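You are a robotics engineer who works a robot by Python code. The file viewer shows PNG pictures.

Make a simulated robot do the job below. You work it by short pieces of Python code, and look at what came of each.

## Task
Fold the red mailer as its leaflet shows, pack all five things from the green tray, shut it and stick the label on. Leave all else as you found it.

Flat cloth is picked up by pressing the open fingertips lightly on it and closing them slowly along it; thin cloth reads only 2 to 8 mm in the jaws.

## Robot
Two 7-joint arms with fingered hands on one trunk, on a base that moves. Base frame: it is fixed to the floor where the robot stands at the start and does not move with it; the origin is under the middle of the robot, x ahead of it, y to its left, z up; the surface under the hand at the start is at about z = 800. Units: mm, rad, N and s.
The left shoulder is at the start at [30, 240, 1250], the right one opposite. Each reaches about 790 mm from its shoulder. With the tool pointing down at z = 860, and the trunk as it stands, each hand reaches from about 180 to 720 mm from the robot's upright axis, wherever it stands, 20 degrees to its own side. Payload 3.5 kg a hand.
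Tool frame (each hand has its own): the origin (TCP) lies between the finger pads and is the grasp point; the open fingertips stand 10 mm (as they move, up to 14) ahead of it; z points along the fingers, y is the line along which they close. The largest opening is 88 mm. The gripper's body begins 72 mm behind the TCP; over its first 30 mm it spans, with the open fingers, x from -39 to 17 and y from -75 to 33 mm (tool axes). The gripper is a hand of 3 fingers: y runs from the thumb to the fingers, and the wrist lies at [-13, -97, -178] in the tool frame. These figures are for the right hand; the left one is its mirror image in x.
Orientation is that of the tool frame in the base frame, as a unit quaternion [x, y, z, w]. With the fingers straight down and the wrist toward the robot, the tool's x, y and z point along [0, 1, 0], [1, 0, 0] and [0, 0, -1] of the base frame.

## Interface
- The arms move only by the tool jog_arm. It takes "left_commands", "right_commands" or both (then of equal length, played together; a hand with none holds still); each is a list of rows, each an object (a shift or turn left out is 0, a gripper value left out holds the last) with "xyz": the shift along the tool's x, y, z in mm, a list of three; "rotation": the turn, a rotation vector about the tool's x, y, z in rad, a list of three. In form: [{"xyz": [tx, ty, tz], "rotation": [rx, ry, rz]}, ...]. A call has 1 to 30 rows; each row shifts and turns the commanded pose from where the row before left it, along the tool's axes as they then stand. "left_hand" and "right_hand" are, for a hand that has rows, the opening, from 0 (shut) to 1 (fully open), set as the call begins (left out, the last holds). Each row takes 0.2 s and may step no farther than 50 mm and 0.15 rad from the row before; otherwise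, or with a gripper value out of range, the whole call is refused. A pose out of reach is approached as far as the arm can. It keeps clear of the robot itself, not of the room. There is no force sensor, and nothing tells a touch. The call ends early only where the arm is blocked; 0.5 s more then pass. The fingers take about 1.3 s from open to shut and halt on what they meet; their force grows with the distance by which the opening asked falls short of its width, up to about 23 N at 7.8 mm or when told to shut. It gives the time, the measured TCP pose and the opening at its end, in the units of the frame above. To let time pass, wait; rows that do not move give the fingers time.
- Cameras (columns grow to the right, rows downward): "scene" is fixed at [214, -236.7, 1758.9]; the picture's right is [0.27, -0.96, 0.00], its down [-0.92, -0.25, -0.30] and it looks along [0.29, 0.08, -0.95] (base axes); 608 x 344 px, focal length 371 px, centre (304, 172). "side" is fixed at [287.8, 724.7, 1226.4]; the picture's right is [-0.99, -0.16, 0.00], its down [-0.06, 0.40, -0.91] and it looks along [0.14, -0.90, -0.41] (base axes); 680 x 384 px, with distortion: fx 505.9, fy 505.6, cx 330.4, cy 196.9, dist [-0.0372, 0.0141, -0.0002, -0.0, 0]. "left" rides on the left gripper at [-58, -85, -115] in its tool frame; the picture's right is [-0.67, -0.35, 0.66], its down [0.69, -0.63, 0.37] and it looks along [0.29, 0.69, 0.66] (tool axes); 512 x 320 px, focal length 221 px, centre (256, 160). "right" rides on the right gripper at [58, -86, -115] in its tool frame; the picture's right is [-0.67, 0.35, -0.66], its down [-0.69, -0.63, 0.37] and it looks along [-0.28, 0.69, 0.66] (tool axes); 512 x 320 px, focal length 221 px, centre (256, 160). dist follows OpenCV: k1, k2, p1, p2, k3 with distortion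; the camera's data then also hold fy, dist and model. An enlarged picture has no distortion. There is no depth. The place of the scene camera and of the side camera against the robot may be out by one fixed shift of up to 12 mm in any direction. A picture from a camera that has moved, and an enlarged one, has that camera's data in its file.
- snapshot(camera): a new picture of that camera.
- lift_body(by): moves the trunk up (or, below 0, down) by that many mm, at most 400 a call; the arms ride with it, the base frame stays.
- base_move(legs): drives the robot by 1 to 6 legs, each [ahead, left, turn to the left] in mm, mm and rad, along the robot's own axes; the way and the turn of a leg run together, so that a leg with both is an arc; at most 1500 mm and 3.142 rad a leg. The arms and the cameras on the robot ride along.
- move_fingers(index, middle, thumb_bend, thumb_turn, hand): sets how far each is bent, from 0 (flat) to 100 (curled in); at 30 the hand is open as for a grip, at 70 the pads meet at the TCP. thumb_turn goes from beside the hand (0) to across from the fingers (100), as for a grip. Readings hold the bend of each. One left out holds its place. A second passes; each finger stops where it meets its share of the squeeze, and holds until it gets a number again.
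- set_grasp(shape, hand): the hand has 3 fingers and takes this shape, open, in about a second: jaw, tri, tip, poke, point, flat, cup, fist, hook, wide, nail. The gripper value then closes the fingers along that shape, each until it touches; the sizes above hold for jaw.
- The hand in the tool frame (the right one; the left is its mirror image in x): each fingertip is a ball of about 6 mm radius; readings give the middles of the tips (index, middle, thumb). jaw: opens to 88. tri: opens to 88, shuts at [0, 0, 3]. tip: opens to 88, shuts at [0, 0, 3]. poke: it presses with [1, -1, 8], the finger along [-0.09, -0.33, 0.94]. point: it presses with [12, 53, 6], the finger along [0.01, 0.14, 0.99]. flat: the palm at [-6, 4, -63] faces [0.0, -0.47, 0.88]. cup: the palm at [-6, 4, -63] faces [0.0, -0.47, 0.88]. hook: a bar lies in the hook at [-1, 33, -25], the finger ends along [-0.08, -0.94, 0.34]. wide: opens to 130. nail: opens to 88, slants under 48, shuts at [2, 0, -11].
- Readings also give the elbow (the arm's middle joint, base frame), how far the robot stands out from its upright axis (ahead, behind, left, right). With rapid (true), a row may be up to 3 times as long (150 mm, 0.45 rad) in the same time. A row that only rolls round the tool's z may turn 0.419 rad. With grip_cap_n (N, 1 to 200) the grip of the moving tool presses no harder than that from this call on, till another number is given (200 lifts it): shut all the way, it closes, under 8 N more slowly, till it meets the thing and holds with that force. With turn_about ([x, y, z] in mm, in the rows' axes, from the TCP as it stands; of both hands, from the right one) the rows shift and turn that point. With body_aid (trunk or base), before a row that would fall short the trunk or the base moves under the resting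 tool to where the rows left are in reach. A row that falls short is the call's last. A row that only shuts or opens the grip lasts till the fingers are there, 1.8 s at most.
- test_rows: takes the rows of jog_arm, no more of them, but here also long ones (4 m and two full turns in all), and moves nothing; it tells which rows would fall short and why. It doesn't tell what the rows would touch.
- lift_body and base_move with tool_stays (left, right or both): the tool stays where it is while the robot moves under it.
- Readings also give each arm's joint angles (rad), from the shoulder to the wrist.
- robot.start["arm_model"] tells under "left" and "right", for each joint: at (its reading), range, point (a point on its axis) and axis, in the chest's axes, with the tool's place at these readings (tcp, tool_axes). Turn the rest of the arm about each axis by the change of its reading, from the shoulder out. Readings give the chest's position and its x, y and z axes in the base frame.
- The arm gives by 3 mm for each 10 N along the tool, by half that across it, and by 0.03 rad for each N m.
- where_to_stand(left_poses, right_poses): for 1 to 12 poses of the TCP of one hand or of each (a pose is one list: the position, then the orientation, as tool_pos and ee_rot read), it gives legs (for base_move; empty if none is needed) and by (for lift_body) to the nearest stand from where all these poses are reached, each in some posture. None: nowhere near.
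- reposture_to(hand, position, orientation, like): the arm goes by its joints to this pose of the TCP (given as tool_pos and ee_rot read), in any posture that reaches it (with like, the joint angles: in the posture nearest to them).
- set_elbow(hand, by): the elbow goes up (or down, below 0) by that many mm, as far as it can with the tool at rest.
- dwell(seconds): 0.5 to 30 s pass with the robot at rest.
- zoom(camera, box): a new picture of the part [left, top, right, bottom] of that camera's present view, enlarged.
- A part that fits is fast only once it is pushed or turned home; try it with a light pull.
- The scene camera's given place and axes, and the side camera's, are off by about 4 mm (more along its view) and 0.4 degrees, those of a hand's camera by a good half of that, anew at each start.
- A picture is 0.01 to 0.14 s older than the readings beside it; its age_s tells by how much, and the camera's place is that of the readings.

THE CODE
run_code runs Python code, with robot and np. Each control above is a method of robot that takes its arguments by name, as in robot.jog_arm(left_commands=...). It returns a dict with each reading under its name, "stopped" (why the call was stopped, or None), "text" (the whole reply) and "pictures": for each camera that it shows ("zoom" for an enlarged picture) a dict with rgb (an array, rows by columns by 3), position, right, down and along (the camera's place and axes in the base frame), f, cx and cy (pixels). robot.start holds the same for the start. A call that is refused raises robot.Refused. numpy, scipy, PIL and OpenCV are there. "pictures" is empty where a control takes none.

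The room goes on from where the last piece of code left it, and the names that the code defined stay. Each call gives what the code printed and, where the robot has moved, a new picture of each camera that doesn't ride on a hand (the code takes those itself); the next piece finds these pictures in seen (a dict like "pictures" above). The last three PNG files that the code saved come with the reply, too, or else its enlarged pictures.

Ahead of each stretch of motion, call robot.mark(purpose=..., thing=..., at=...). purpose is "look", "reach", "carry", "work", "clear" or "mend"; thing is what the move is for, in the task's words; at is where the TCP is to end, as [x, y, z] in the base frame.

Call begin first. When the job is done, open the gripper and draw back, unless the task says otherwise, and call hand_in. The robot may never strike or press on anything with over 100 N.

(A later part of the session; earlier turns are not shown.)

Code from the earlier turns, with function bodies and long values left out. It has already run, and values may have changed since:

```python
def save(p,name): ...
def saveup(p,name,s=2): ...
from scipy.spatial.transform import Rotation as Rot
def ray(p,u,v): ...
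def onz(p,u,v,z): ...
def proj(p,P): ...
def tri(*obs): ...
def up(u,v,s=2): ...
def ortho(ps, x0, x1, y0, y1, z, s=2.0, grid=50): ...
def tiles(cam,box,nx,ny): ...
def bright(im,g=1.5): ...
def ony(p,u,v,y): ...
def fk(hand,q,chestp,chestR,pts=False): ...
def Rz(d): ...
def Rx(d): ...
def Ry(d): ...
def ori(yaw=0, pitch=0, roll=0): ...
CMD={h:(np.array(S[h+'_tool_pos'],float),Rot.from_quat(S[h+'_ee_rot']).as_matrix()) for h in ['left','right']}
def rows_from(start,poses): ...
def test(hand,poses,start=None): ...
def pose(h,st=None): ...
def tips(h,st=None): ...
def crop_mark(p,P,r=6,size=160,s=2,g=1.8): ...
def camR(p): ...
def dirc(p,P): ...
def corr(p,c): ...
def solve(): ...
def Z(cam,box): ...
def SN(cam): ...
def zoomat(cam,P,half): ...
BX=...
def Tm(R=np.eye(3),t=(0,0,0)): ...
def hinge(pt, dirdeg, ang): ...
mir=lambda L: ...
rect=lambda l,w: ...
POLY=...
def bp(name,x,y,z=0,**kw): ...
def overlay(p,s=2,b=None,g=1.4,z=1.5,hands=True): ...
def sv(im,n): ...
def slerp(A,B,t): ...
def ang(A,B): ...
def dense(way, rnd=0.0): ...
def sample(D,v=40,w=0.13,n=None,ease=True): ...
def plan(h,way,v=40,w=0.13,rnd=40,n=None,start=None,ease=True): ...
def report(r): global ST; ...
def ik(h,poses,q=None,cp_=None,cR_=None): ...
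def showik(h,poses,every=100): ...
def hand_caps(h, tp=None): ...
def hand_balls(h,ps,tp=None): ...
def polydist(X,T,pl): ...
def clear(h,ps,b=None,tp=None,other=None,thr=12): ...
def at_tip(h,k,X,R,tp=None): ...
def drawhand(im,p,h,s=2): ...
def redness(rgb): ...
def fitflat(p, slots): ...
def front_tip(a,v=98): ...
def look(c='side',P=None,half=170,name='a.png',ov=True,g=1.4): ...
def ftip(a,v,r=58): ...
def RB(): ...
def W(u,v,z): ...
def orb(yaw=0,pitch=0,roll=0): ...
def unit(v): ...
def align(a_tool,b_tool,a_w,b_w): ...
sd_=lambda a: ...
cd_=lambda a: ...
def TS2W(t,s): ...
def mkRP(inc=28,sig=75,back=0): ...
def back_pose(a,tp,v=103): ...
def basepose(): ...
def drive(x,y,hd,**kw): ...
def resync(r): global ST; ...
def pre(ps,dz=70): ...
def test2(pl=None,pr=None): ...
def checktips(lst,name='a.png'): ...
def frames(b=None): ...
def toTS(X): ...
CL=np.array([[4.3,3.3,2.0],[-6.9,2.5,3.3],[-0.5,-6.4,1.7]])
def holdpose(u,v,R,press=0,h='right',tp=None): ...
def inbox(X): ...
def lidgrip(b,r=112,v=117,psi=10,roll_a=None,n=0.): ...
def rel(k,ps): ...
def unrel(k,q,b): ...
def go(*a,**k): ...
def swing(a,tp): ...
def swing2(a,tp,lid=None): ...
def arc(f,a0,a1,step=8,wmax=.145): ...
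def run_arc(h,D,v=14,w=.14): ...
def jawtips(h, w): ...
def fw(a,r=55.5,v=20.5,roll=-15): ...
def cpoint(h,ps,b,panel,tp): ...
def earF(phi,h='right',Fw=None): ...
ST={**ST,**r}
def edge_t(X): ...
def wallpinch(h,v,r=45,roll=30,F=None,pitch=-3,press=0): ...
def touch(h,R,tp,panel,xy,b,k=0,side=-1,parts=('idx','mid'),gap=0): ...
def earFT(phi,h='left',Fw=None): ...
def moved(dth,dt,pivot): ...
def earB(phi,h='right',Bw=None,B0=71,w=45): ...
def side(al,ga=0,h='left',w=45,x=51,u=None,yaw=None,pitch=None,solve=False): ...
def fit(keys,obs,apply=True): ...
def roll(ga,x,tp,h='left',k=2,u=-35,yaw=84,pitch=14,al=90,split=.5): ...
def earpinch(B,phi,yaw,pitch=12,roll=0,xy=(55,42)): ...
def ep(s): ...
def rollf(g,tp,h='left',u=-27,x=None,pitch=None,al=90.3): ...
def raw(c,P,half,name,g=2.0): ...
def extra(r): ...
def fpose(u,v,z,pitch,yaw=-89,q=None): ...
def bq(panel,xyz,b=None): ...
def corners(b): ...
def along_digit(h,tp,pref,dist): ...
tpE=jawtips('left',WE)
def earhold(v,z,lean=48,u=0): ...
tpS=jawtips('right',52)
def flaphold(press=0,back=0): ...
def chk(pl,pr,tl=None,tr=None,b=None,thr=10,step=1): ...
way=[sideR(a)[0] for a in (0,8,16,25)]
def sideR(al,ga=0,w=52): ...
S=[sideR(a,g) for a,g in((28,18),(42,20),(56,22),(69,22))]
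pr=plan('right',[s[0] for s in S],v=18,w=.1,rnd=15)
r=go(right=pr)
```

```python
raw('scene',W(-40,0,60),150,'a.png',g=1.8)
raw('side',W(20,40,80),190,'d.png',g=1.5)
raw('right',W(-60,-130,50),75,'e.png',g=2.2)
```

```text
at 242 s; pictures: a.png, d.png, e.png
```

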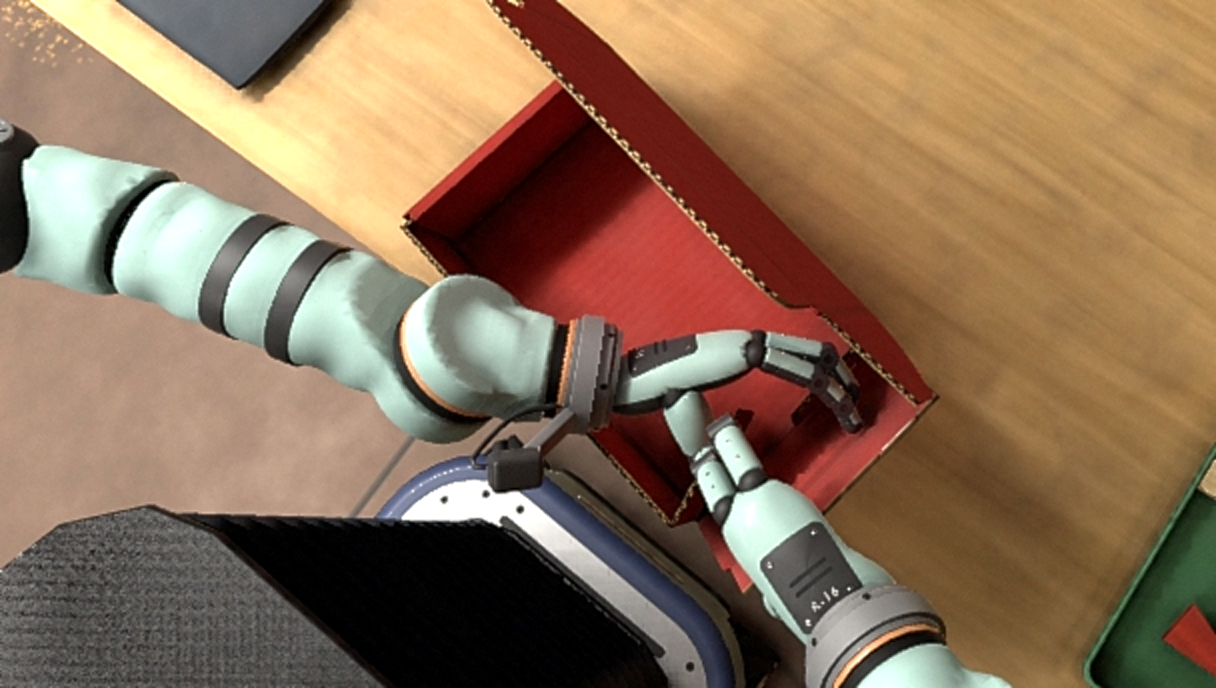

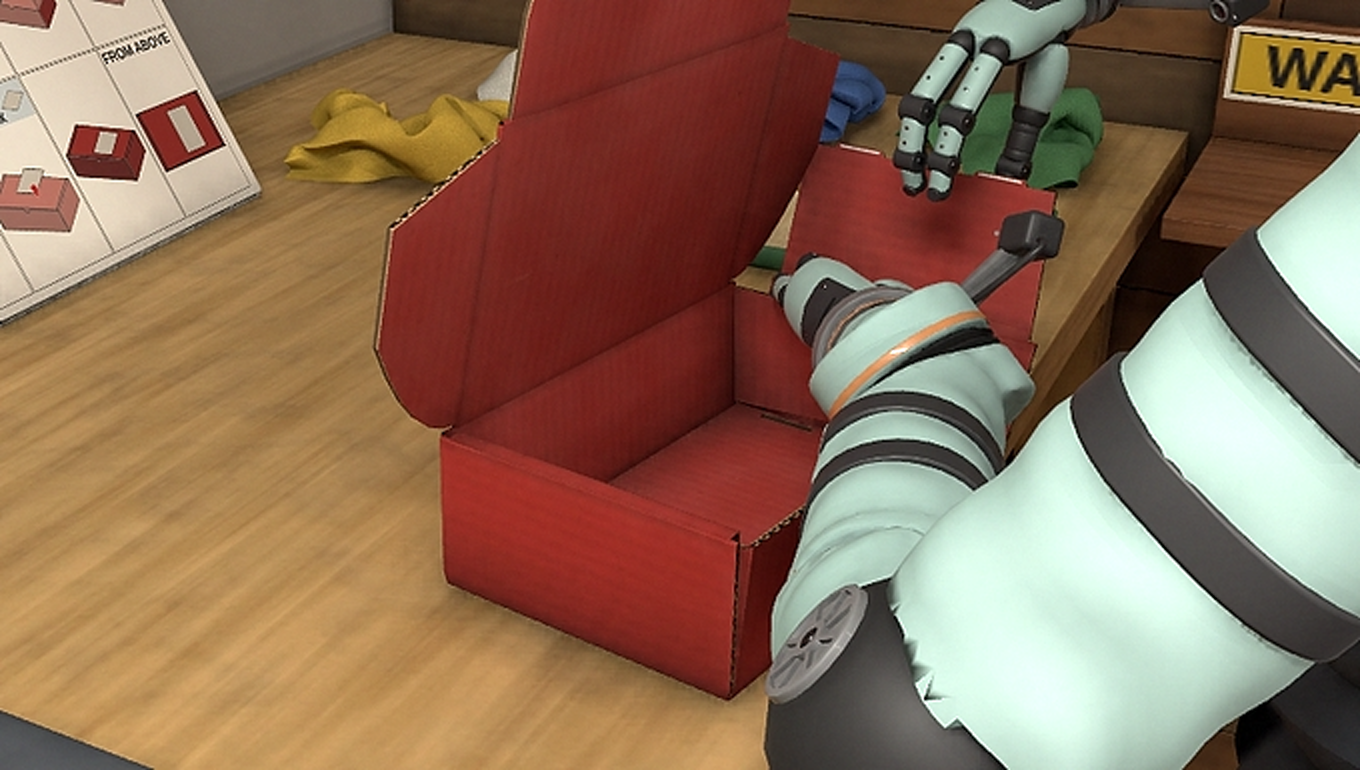

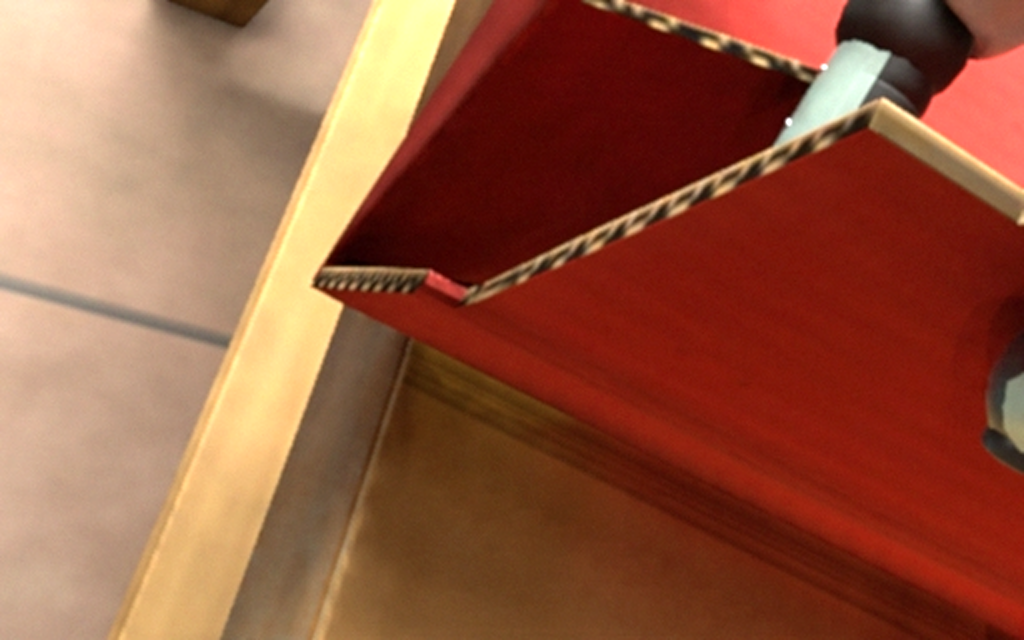

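```python
obs=[('a','F',(73,-120.3,0),(403,226)),('a','oL',(74,77.5,-1.5),(402,215)),('a','F',(73,120.3,0),(673,523)),('a','oR',(74,-77.5,0),(744,590)),('a','iR',(71,70.5,0),(937,398)),
('d','oL',(0,-77.5,-1.5),(447,582)),('d','oL',(0,77.5,-1.5),(730,698)),('d','oL',(74,-77.5,-1.5),(441,435)),('d','B',(73,-120.3,0),(735,286)),('d','iR',(71,-70.5,0),(1056,192)),('d','oR',(74,-77.5,0),(1034,343)),
('d','flR',(63,120,0),(838,56)),('d','flL',(63,-120,0),(390,229)),
('e','oR',(0,-77.5,0),(318,278)),('e','oR',(74,-77.5,0),(424,280)),('e','iR',(0,-73.5,0),(468,296)),('e','iR',(71,-70.5,0),(878,112))]
fit(['x','y','th','F','B','lid','oR','sR','iR'],obs)
print(corners({}))
print([np.round(inbox(t),1).tolist() for t in tips('left')],[np.round(inbox(t),1).tolist() for t in tips('right')])
BX.update(eFR=98,eBR=88)
print(clear('left',pose('left'),thr=20))
look('scene',W(0,-120,40),80,'b.png',g=2.0)
```

```text
{'x': 315.7, 'y': -46.2, 'th': -0.5181, 'F': 86.3, 'B': 87.9, 'lid': 13.1, 'oR': 60.2, 'sR': 9.2, 'iR': 6.4} res mm [ 0.3  1.   1.1 13.9  1.7  0.6  1.   1.2  1.8  1.4  1.4  0.2  0.4  1.2  0.9  0.6  0. ]
{'flap': -18.4, 'FR': -13.1, 'FL': 35.8, 'scoop': -5.2}
[[28.9, -150.8, 76.7], [31.9, -145.3, 64.0], [-37.4, -146.2, 62.6]] [[-37.1, -116.7, 151.6], [-22.4, -119.5, 150.9], [-40.2, -180.2, 129.1]]
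F:wrist -6.5; eBR:mid2 -4.8; eFR:th2 -3.0; oR:th3 2.1; sR:idx3 4.4; iR:idx3 4.1
at 242 s; pictures: b.png
```

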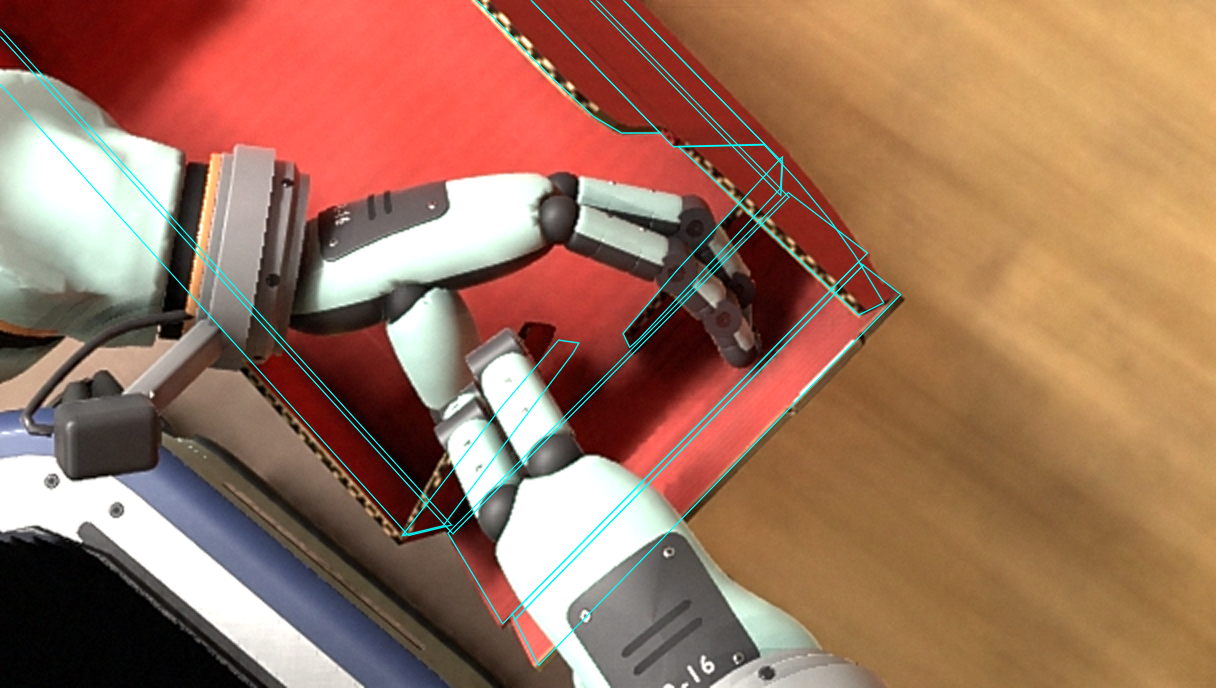

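```python
BX['eFR']=105
pr=plan('right',[sideR(47,14)[0],sideR(34,11)[0]],v=16,w=.1,rnd=15)
Lc=CMD['left'];CLl=np.array(CL)*[-1,1,1]
Rh=orb(-55,9,-8)
hp=lambda press:holdpose(-5,40,Rh,press,h='left',tp=CLl)
e_v=RB()@np.array([0,1.,0]);e_u=RB()@np.array([1.,0,0])
w1=(Lc[0]+np.array([0,0,24.])+e_v*4,slerp(Lc[1],Rh,.1))
wl=[w1,(W(-5,-60,108),slerp(Lc[1],Rh,.6)),(W(-5,30,62),Rh),hp(-14)]
pl=plan('left',wl,v=26,w=.12,rnd=22);pl+=plan('left',[hp(8)],v=7,start=pl[-1])
pl=[Lc]*(len(pr)-2)+pl
bb={'oR':34,'sR':6,'iR':5,'eFR':82,'eBR':82}
print(len(pl),len(pr));chk(pl[len(pr)-2:],pr[-2:],tpE,tpS,b=bb,thr=9)
print(clear('left',pl[-1],bb,CLl,thr=25));print(test2(pl,pr))
```

```text
22 6
0 L eBR:mid2 7.3; eFR:th2 3.9 | R iR:th2 -8.5
1 L eFR:th3 6.1 | R iR:th2 -3.2
2 L  | R iR:th2 -3.2
3 L  | R iR:th2 -3.2
4 L  | R iR:th2 -3.2
5 L  | R iR:th2 -3.2
6 L  | R iR:th2 -3.2
7 L  | R iR:th2 -3.2
8 L  | R iR:th2 -3.2
9 L  | R iR:th2 -3.2
10 L  | R iR:th2 -3.2
11 L  | R iR:th2 -3.2
12 L base:th3 8.4 | R iR:th2 -3.2
13 L base:th3 5.1; table:th3 8.1 | R iR:th2 -3.2
14 L base:th3 -0.4; table:th3 2.6 | R iR:th2 -3.2
15 L base:th3 -5.9; table:th3 -2.9 | R iR:th2 -3.2
16 L base:th3 -7.5; oL:ring 8.5; sL:ring 7.1; table:th3 -8.4 | R iR:th2 -3.2
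17 L base:th3 -6.1; oL:ring 6.3; sL:ring 5.0; iL:ring 7.8; table:th3 -10.6 | R iR:th2 -3.2
base:th3 -7.3; F:cam 22.8; eFL:ring 10.8; oL:ring 6.3; sL:ring 5.0; iL:ring 7.8; table:mid3 -5.2
every row is in reach
at 242 s; pictures: scene, side
```

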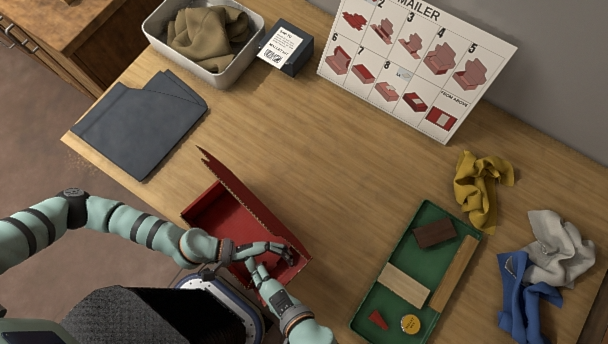

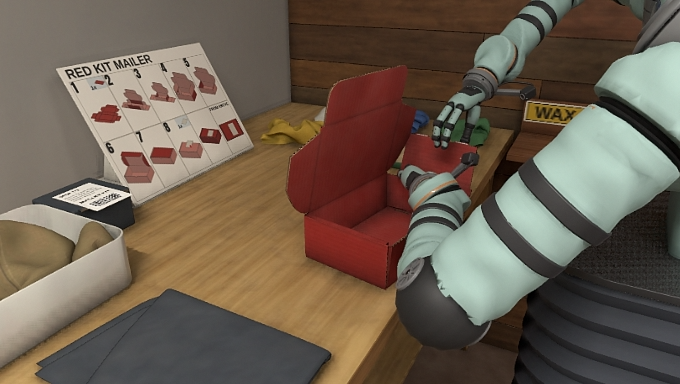

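```python
Rh=orb(-55,5,-8)
pl=[Lc]*(len(pr)-2)+plan('left',[w1,(W(-5,-85,108),slerp(Lc[1],Rh,.45))],v=20,w=.12,rnd=18)
robot.mark(purpose='reach',thing='base of the mailer (hold it down)',at=np.round(hp(8)[0],0).tolist())
r=go(left=pl,right=pr);extra(r)
BX.update(bb)
look('scene',W(0,-60,40),130,'a.png',g=1.8)
look('right',None,None,name='b.png',g=1.6)
```

```text
left pos [ 268.8 -116.8  908.5] err [-0.5  0.7  0.5] rot [-0.004, 0.002, -0.005] w 60.1 bend [44.0, 44.0, 42.0, 99.0] elbow [357.9, 321.0, 1110.2]
right pos [ 182.2 -209.9  900. ] err [-1.3  0.3  1. ] rot [-0.004, -0.001, 0.005] w 51.9 bend [46.0, 47.0, 46.0, 100.0] elbow [-194.7, -418.2, 1122.6]
t 244.2 chest [-72.9, 107.3, 1179.1]
[]
at 244 s; pictures: scene, side, a.png, b.png
```

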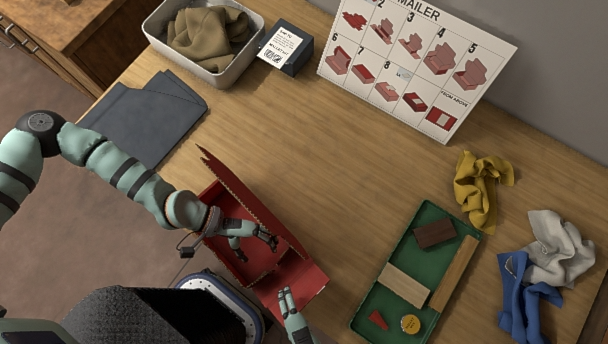

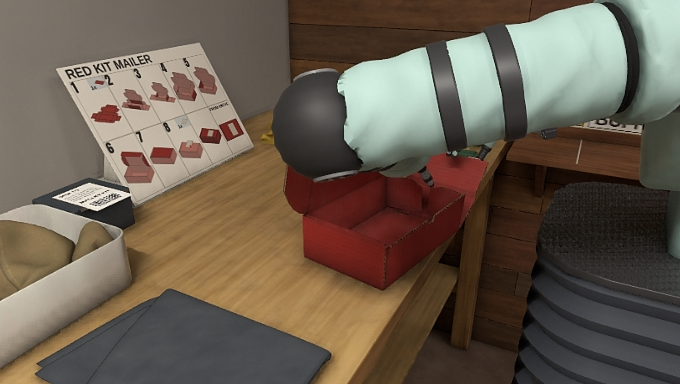

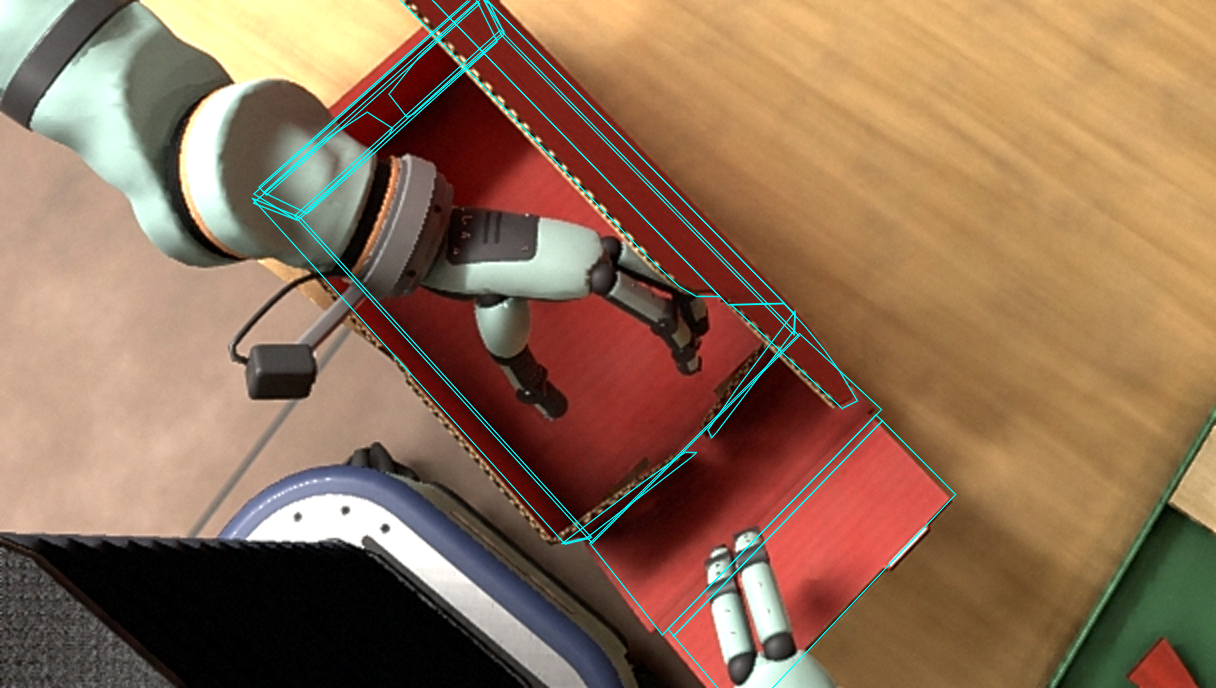

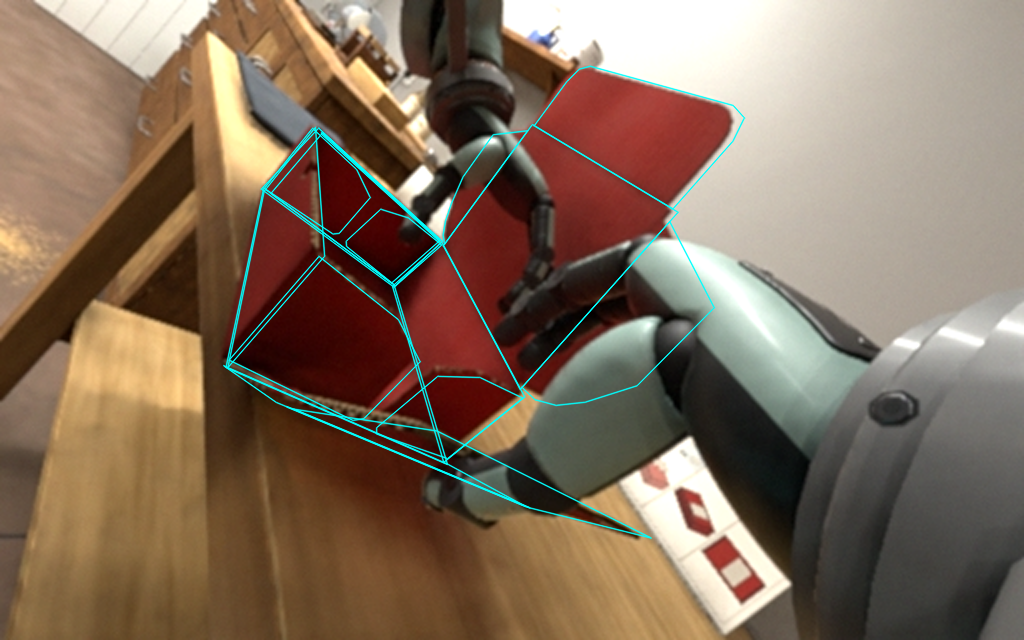

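```python
hp=lambda press:holdpose(-5,35,Rh,press,h='left',tp=CLl)
pl=plan('left',[(W(-5,-5,75),slerp(CMD['left'][1],Rh,.8)),hp(-16)],v=22,w=.11,rnd=30);pl+=plan('left',[hp(8)],v=6,start=pl[-1])
print(len(pl));chk(pl,None,None,None,thr=7)
robot.mark(purpose='reach',thing='base of the mailer (hold it down)',at=np.round(hp(8)[0],0).tolist())
r=go(left=pl,lh=0.0);extra(r)
print([np.round(inbox(t),1).tolist() for t in tips('left')])
raw('scene',W(-20,-60,40),130,'a.png',g=1.8)
raw('side',W(20,0,80),190,'d.png',g=1.5)
raw('right',W(-60,-130,40),85,'e.png',g=2.2)
```

```text
15
10 L base:th3 5.5 | R 
11 L base:th3 0.7; table:th3 3.7 | R 
12 L base:th3 -4.1; table:th3 -1.1 | R 
13 L base:th3 -6.9; table:th3 -5.9 | R 
14 L base:th3 -6.8; table:th3 -7.8 | R 
left pos [329.2 -15.4 811.3] err [ 0.5 -2.1  6.3] rot [-0.007, -0.008, -0.01] w 0.0 bend [72.0, 73.0, 75.0, 100.0] elbow [368.0, 301.8, 1185.6]
right pos [ 182.4 -211.6  900.3] err [-1.1 -1.4  1.3] rot [-0.002, -0.002, 0.004] w 51.9 bend [46.0, 47.0, 46.0, 100.0] elbow [-195.4, -416.5, 1128.0]
t 247.7 chest [-75.7, 106.9, 1180.4]
[]
[[-9.0, 31.7, 10.0], [4.1, 40.1, 9.9], [-1.4, 33.2, 11.7]]
at 248 s; pictures: scene, side, a.png, d.png, e.png
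```

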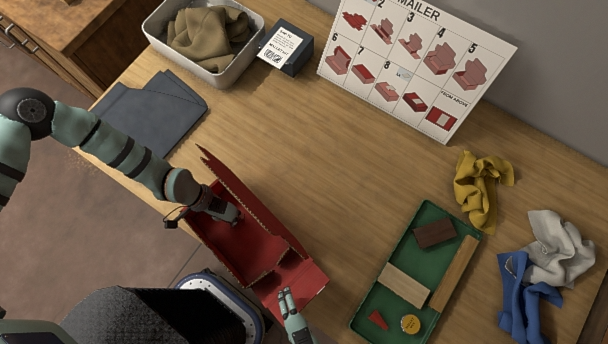

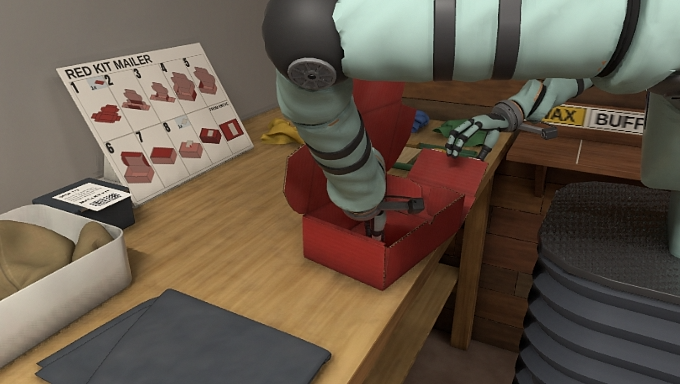

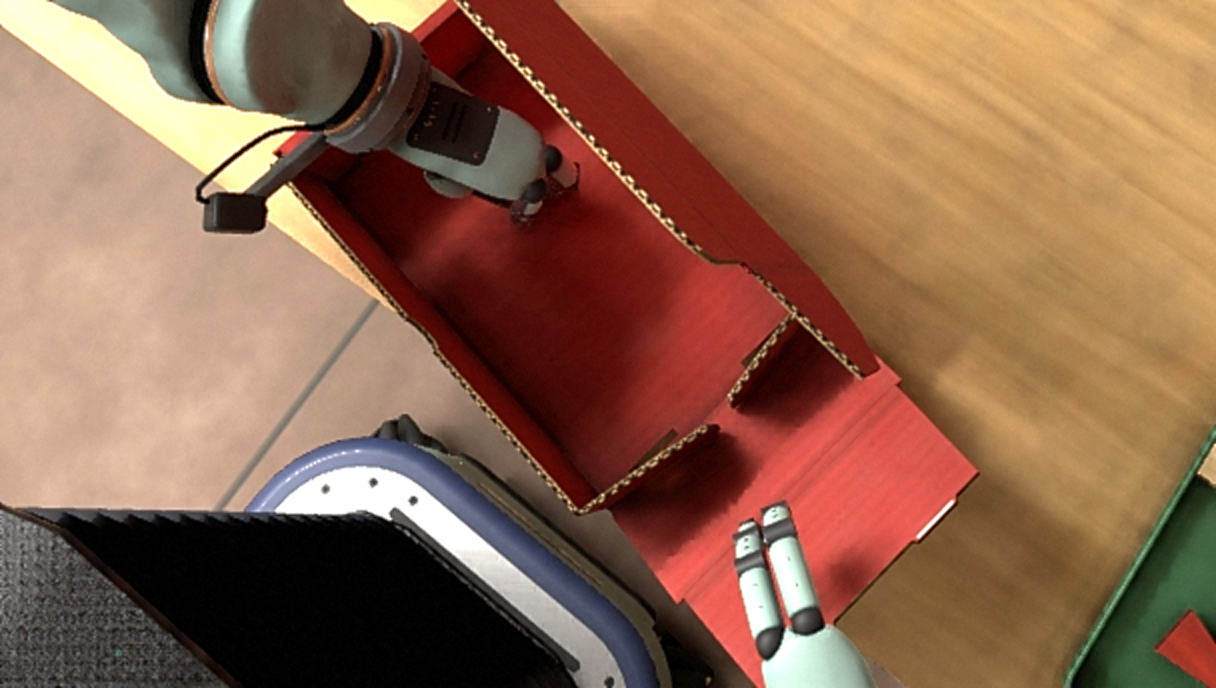

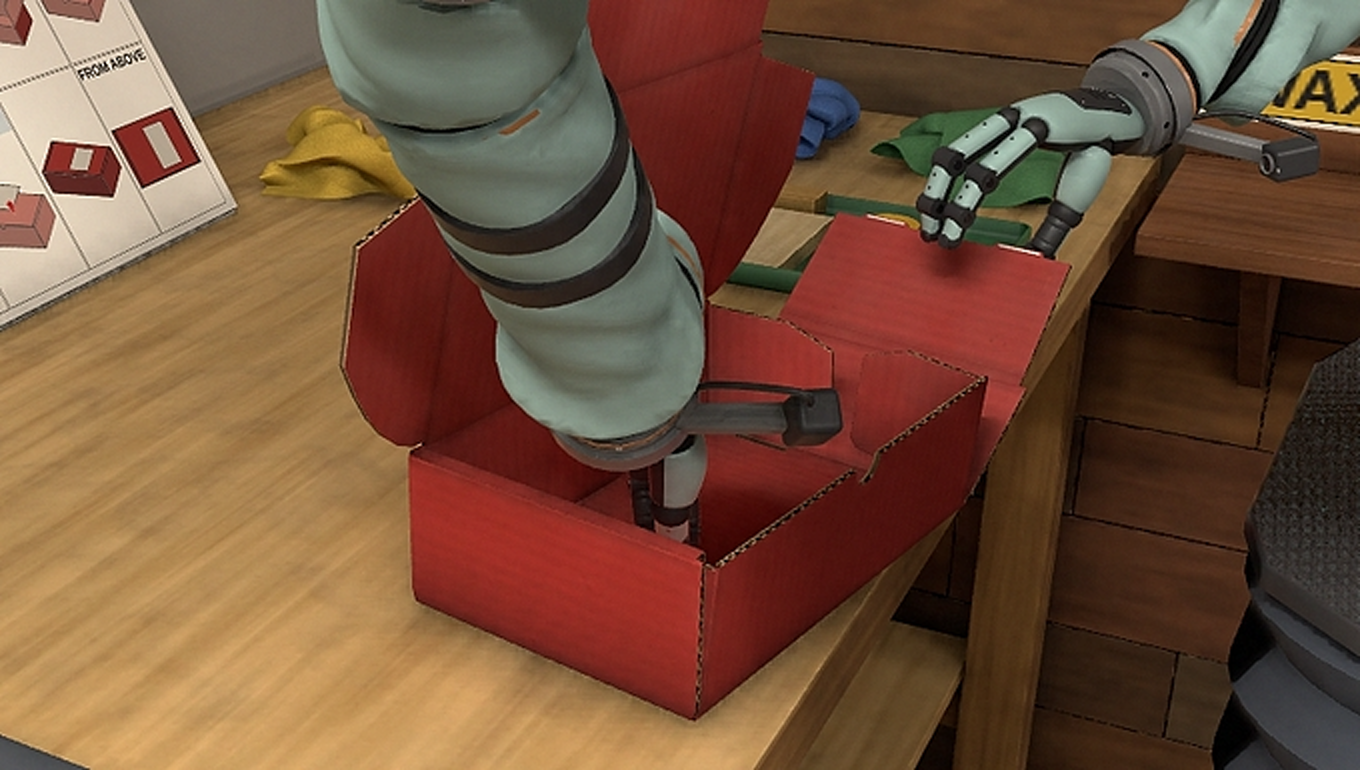

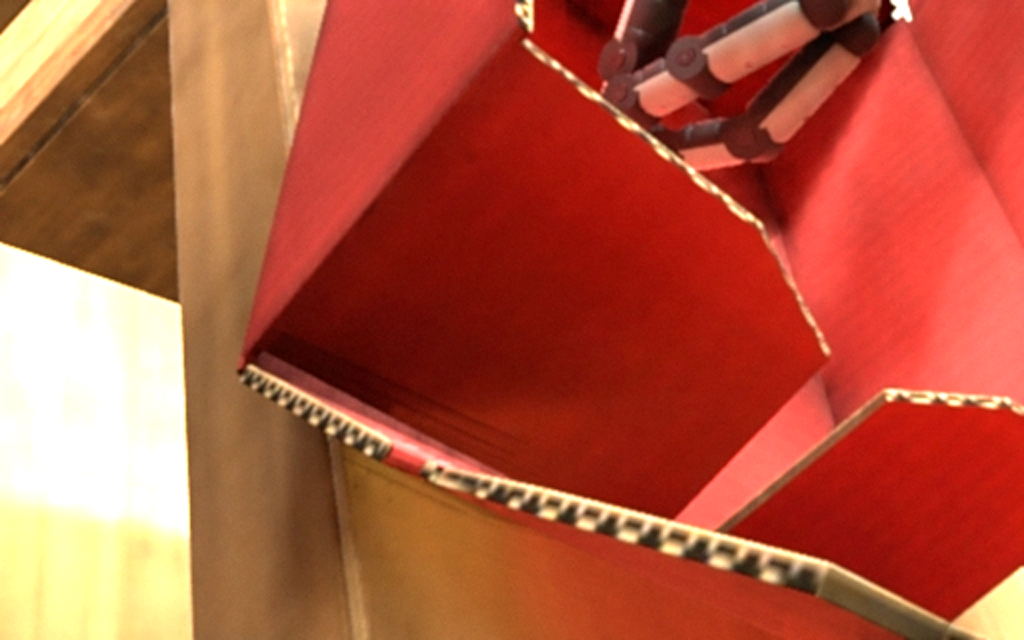

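```python
obs=[('a','F',(73,120.3,0),(577,513)),('a','oR',(74,-77.5,0),(678,604)),('a','iR',(71,70.5,0),(979,474)),('a','oR',(74,77.5,0),(903,378)),('a','oL',(74,77.5,-1.5),(273,153)),('a','eFR',(72,-54,0),(712,427)),('a','eBR',(72,54,0),(731,402)),('a','flR',(63,120,0),(864,377)),
('d','oL',(0,-77.5,-1.5),(415,599)),('d','oL',(0,77.5,-1.5),(695,719)),('d','oL',(74,-77.5,-1.5),(410,453)),('d','iR',(71,-70.5,0),(1070,265)),('d','iR',(71,70.5,0),(836,214)),('d','oR',(74,-77.5,0),(1026,387)),('d','F',(73,120.3,0),(984,378)),
('d','flR',(63,120,0),(812,72)),('d','flL',(63,-120,0),(356,245)),
('e','oR',(0,-77.5,0),(244,371)),('e','oR',(74,-77.5,0),(388,452)),('e','iR',(0,-73.5,0),(428,472)),('e','iR',(71,-70.5,0),(820,578))]
fit(['x','y','th','F','B','lid','oR','sR','iR','eFR','eBR'],obs)
def sideR(al,ga,u,yaw,x=51,tp=None,pitch=None):
    tp=tpS if tp is None else tp;a=al+ga*.45
    R=orb(yaw,np.interp(a,[5,90,180],[47,16,8]) if pitch is None else pitch,0);b={'oR':al,'sR':ga*.55,'iR':ga*.45}
    return (bp('iR',x,u,-7.8,**b)-R@tp[2],R),b
def lidpush(ps,tp,b):
    X,r_,N=hand_balls('right',ps,tp)
    for L in np.arange(BX['lid'],-25,-.5):
        T=frames({**BX,**b,'lid':L});ok=True;who=''
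        for k in('lid','flR','tuck'):
            q=(X-T[k][:3,3])@T[k][:3,:3];d=polydist(X,T[k],POLY[k])-r_
            ins=polydist((q*[1,1,0])@T[k][:3,:3].T+T[k][:3,3],T[k],POLY[k])<=0
            if d.min()<0 or (ins&(q[:,2]<0)).any(): ok=False
        if ok: break
    E=np.array([bq('iR',(x,73.5-3*x/71,0),b) for x in np.linspace(0,71,15)])
    q=(E-T['lid'][:3,3])@T['lid'][:3,:3]
    return L,round(float(q[:,2].min()-1.5),1),round(float(min(polydist(E,T[k],POLY[k]).min() for k in('lid','flR'))),1)
for al,ga,u,yaw in((36,12,-42,66),(44,13,-5,68),(52,15,30,70),(58,16,38,70),(70,18,38,70),(82,20,38,70),(90,24,38,70),(90,50,25,74),(90,70,5,80)):
    ps,b=sideR(al,ga,u,yaw);print(al,ga,u,yaw,'lid, gap to plane, dist',lidpush(ps,tpS,b),clear('right',ps,{**b,'lid':-8},tpS,other=('left',pose('left'),None),thr=8))
print([np.round(inbox(t),1).tolist() for t in tips('right')])
```

```text
{'x': 317.3, 'y': -42.5, 'th': -0.533, 'F': 86.6, 'B': 87.9, 'lid': 12.4, 'oR': 35.9, 'sR': 4.8, 'iR': -0.2, 'eFR': 79.7, 'eBR': 81.2} res mm [1.6 0.8 1.  2.  0.4 1.5 0.3 0.7 0.4 0.5 0.9 0.6 2.3 0.9 1.1 1.2 0.8 1.3 1.5 2.6 1.2]
36 12 -42 66 lid, gap to plane, dist (np.float64(12.43109789858583), 2.1, 59.6) iR:th2 -2.5
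44 13 -5 68 lid, gap to plane, dist (np.float64(12.43109789858583), -0.7, 45.0) iR:th2 -0.3
52 15 30 70 lid, gap to plane, dist (np.float64(7.431097898585829), 1.9, 24.7) iR:th3 -0.1
58 16 38 70 lid, gap to plane, dist (np.float64(2.431097898585829), 4.2, 10.7) iR:th3 -0.1
70 18 38 70 lid, gap to plane, dist (np.float64(1.4310978985858291), 4.2, 5.3) iR:th3 -0.1
82 20 38 70 lid, gap to plane, dist (np.float64(0.43109789858582914), 4.3, 4.7) iR:th3 -0.1
90 24 38 70 lid, gap to plane, dist (np.float64(0.43109789858582914), 4.3, 4.3) iR:th3 -0.1
90 50 25 74 lid, gap to plane, dist (np.float64(9.43109789858583), 0.4, 0.4) iR:th3 -0.1
90 70 5 80 lid, gap to plane, dist (np.float64(12.43109789858583), 1.6, 1.6) iR:th3 -0.1
[[-24.8, -185.9, 116.5], [-11.3, -192.1, 115.8], [-39.9, -238.3, 79.2]]
at 248 s; pictures: none, as the robot has not moved
```

```python
S=[sideR(*a) for a in((38,8,-32,66),(44,11,-2,68),(51,13,32,70),(58,15,41,70))]
pr=plan('right',[s[0] for s in S],v=16,w=.1,rnd=14)
print(len(pr),test2(None,pr))
robot.mark(purpose='work',thing='right side wall of the mailer (raise it)',at=np.round(pr[-1][0],0).tolist())
r=go(right=pr);extra(r)
BX.update(S[-1][1]);BX.update(lid=2,eFR=86,eBR=86)
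look('scene',W(20,-120,100),110,'a.png',g=1.8)
look('left',None,None,name='b.png',g=1.6)
look('right',None,None,name='c.png',g=1.6)
```

```text
8 every row is in reach
left pos [329.5 -14.9 811.2] err [ 0.8 -1.6  6.2] rot [-0.007, -0.006, -0.008] w 0.0 bend [72.0, 73.0, 74.0, 100.0] elbow [368.0, 301.8, 1185.6]
right pos [ 277.  -207.8  936.6] err [-2.1 -1.3  2.9] rot [-0.0, -0.004, -0.0] w 52.4 bend [46.0, 47.0, 46.0, 99.0] elbow [-66.1, -429.2, 1202.9]
t 249.6 chest [-75.5, 108.3, 1179.2]
[]
at 250 s; pictures: scene, side, a.png, b.png, c.png
```

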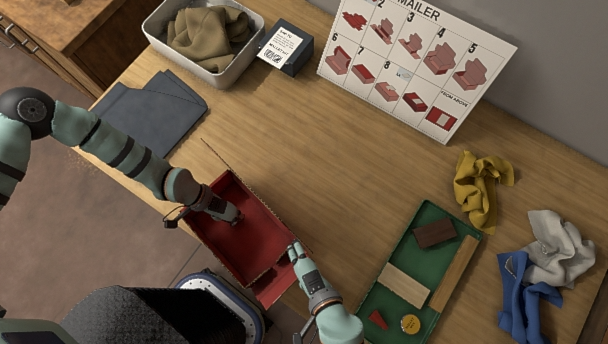

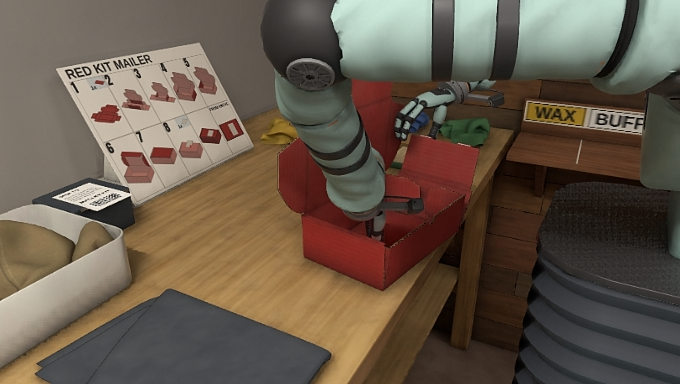

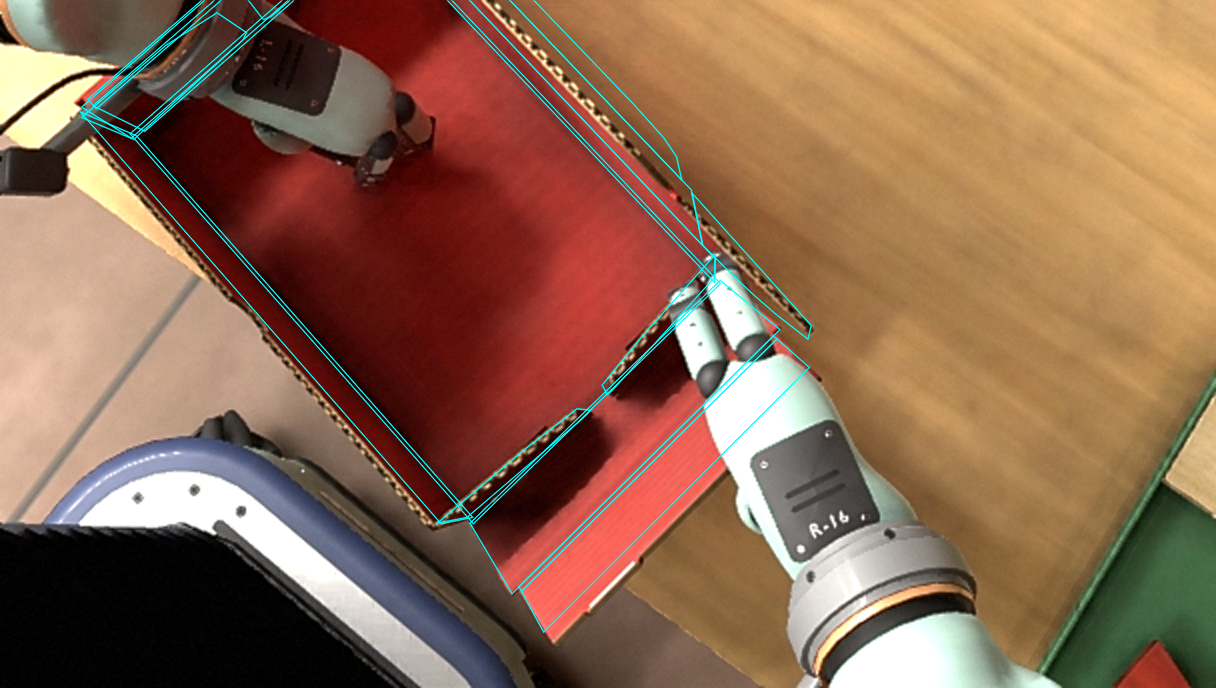

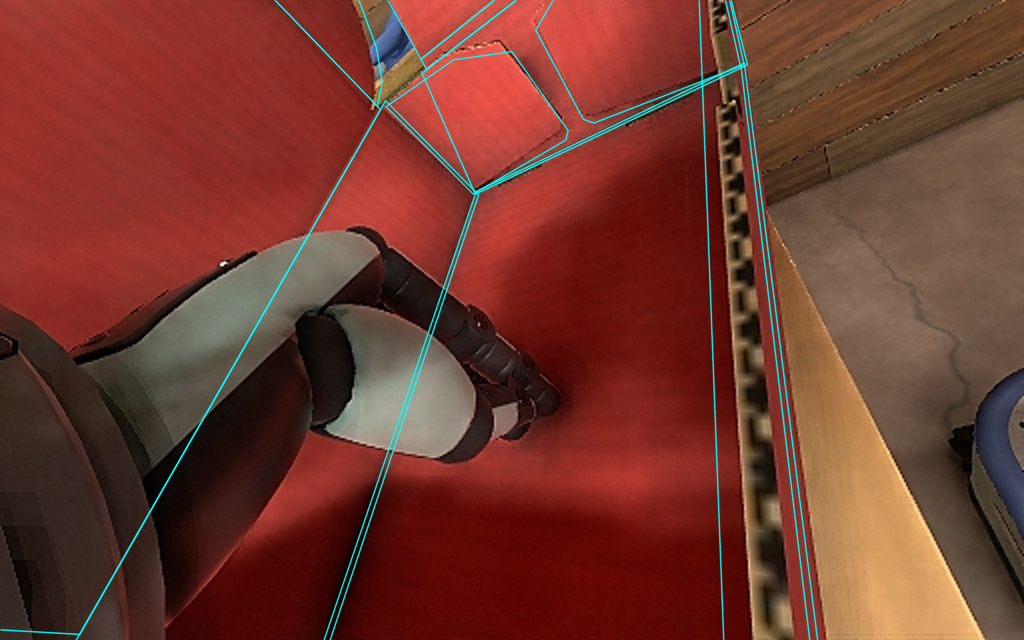

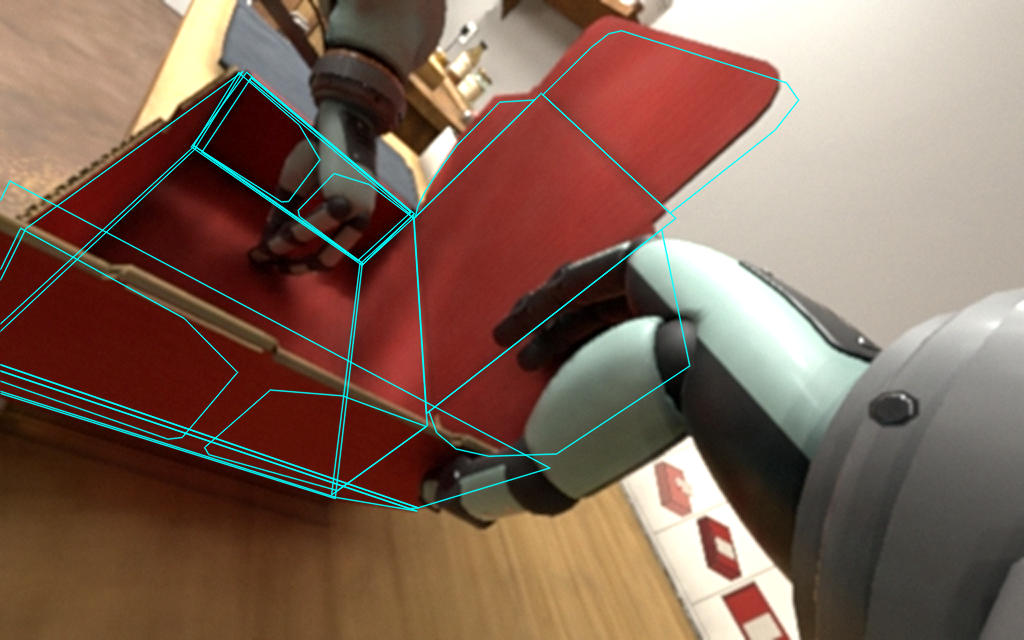

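```python
S=[sideR(*a) for a in((70,14,42,70,47),(81,15,42,70,43),(90,20,42,70,39))]
pr=plan('right',[s[0] for s in S],v=14,w=.1,rnd=14)
print(len(pr),test2(None,pr))
robot.mark(purpose='work',thing='right side wall of the mailer (raise it)',at=np.round(pr[-1][0],0).tolist())
r=go(right=pr);extra(r)
BX.update(S[-1][1]);BX.update(lid=4,eFR=90,eBR=90)
look('scene',W(10,-120,80),90,'a.png',g=1.8)
look('left',W(0,-120,70),100,name='b.png',g=1.6)
look('right',None,None,name='c.png',g=1.6)
```

```text
7 every row is in reach
left pos [329.5 -14.9 811.2] err [ 0.8 -1.6  6.2] rot [-0.007, -0.008, -0.008] w 0.0 bend [72.0, 73.0, 74.0, 100.0] elbow [368.0, 301.8, 1185.6]
right pos [ 315.6 -146.2  933.8] err [-2.5 -2.1  0.8] rot [0.003, -0.001, 0.005] w 51.4 bend [46.0, 46.0, 47.0, 100.0] elbow [38.5, -389.2, 1258.3]
t 251.4 chest [-75.4, 108.2, 1179.2]
[]
at 251 s; pictures: scene, side, a.png, b.png, c.png
```

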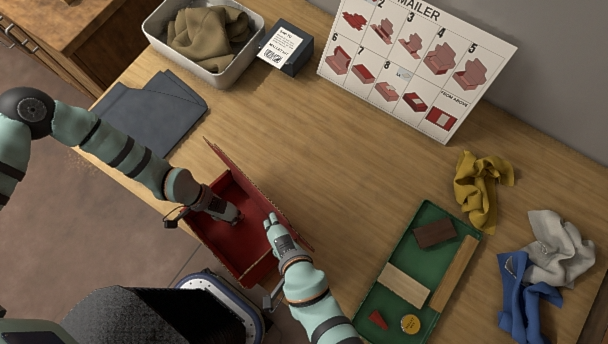

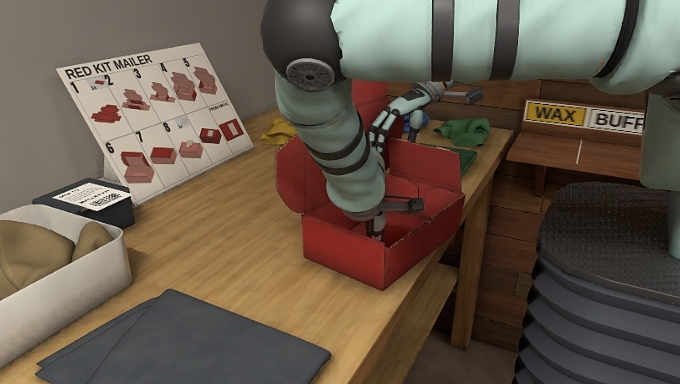

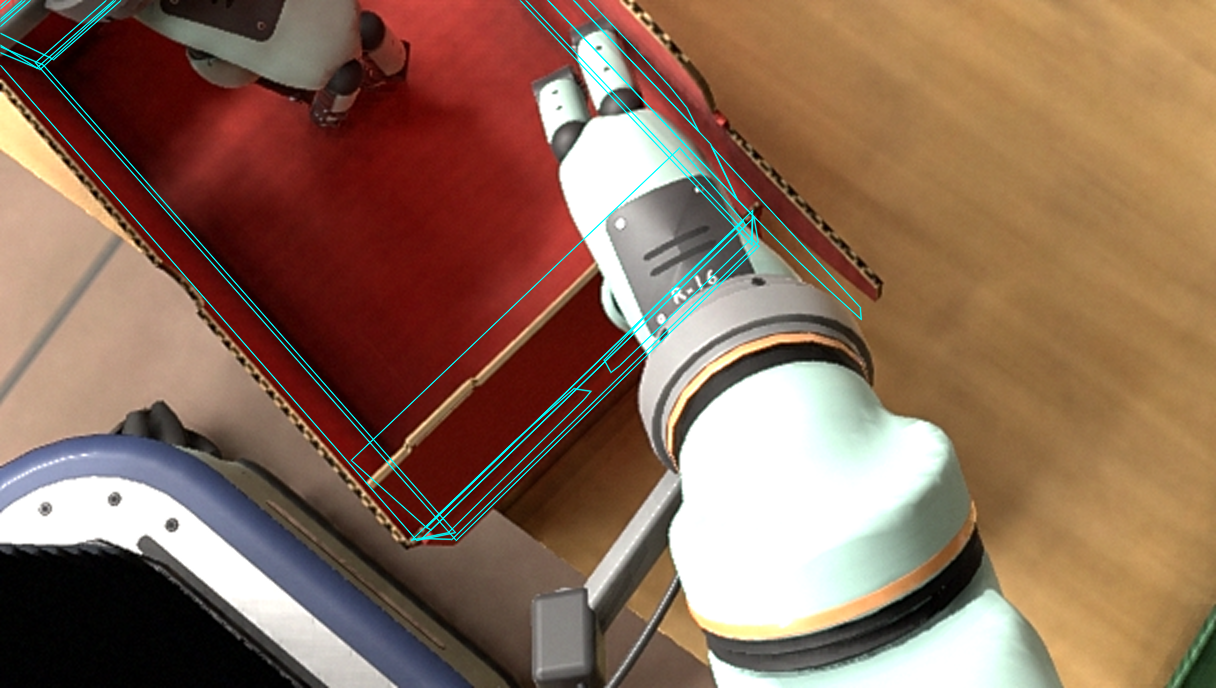

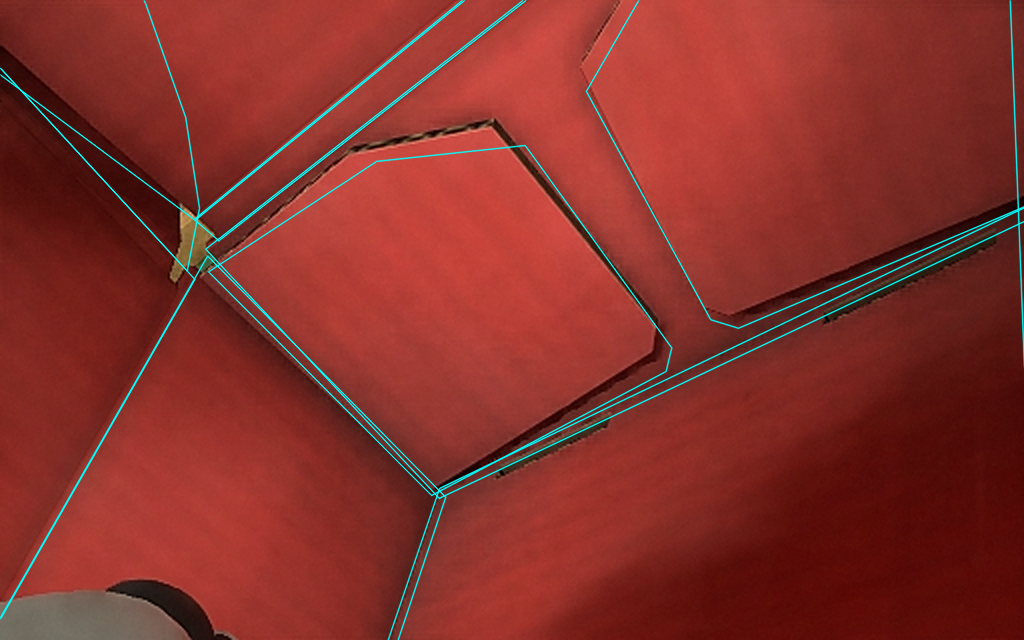

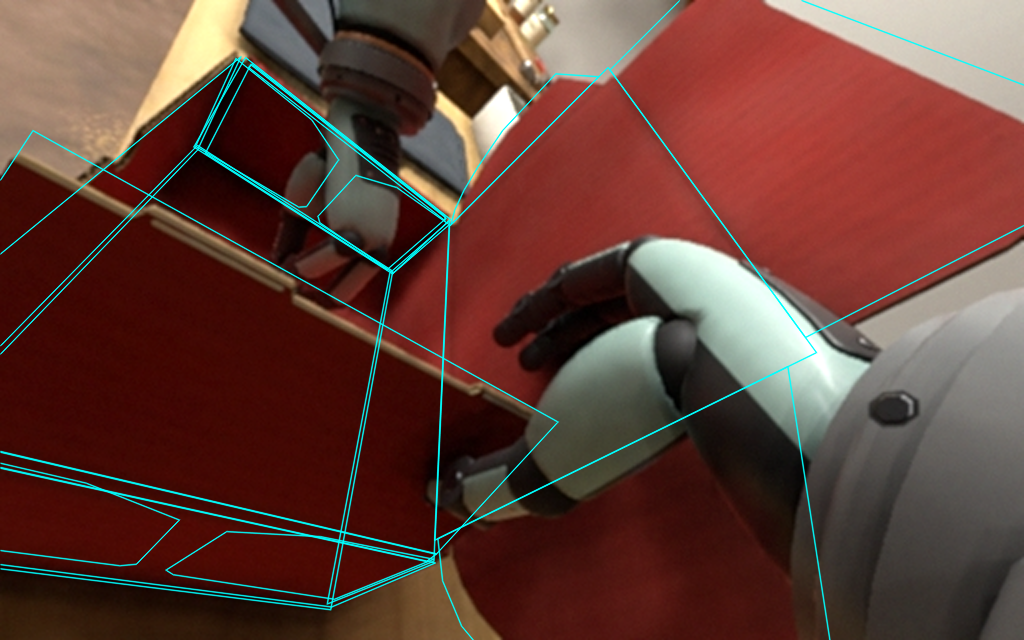

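```python
BX.update(B=84.5,lid=12)
S=[sideR(*a) for a in((90,34,40,71,38,None,15),(90,52,28,75,36,None,14),(90,72,6,81,34,None,13),(90.3,93,-10,86,33,None,12))]
for ps,b in S: print(clear('right',ps,{**b,'lid':-5},tpS,other=('left',pose('left'),None),thr=14))
pr=plan('right',[s[0] for s in S],v=10,w=.1,rnd=14)
print(len(pr),test2(None,pr))
robot.mark(purpose='work',thing='right inner wall of the mailer (roll it over)',at=np.round(pr[-1][0],0).tolist())
r=go(right=pr);extra(r)
BX.update(S[-1][1])
look('scene',W(0,-100,70),90,'a.png',g=1.8)
look('left',W(0,-100,60),100,name='b.png',g=1.8)
look('right',None,None,name='c.png',g=1.6)
```

```text
iR:th3 -0.1
iR:th3 -0.1
iR:th3 -0.1
iR:th3 -0.1
10 every row is in reach
left pos [329.5 -14.9 810.8] err [ 0.8 -1.6  5.8] rot [-0.007, -0.006, -0.008] w 0.0 bend [72.0, 73.0, 74.0, 100.0] elbow [369.0, 300.9, 1184.5]
right pos [280.5 -85.7 897.6] err [-2.9 -1.3  1.9] rot [-0.002, 0.0, 0.002] w 52.5 bend [46.0, 46.0, 45.0, 98.0] elbow [79.1, -366.1, 1244.9]
t 253.9 chest [-75.0, 108.5, 1179.2]
[]
at 254 s; pictures: scene, side, a.png, b.png, c.png
```

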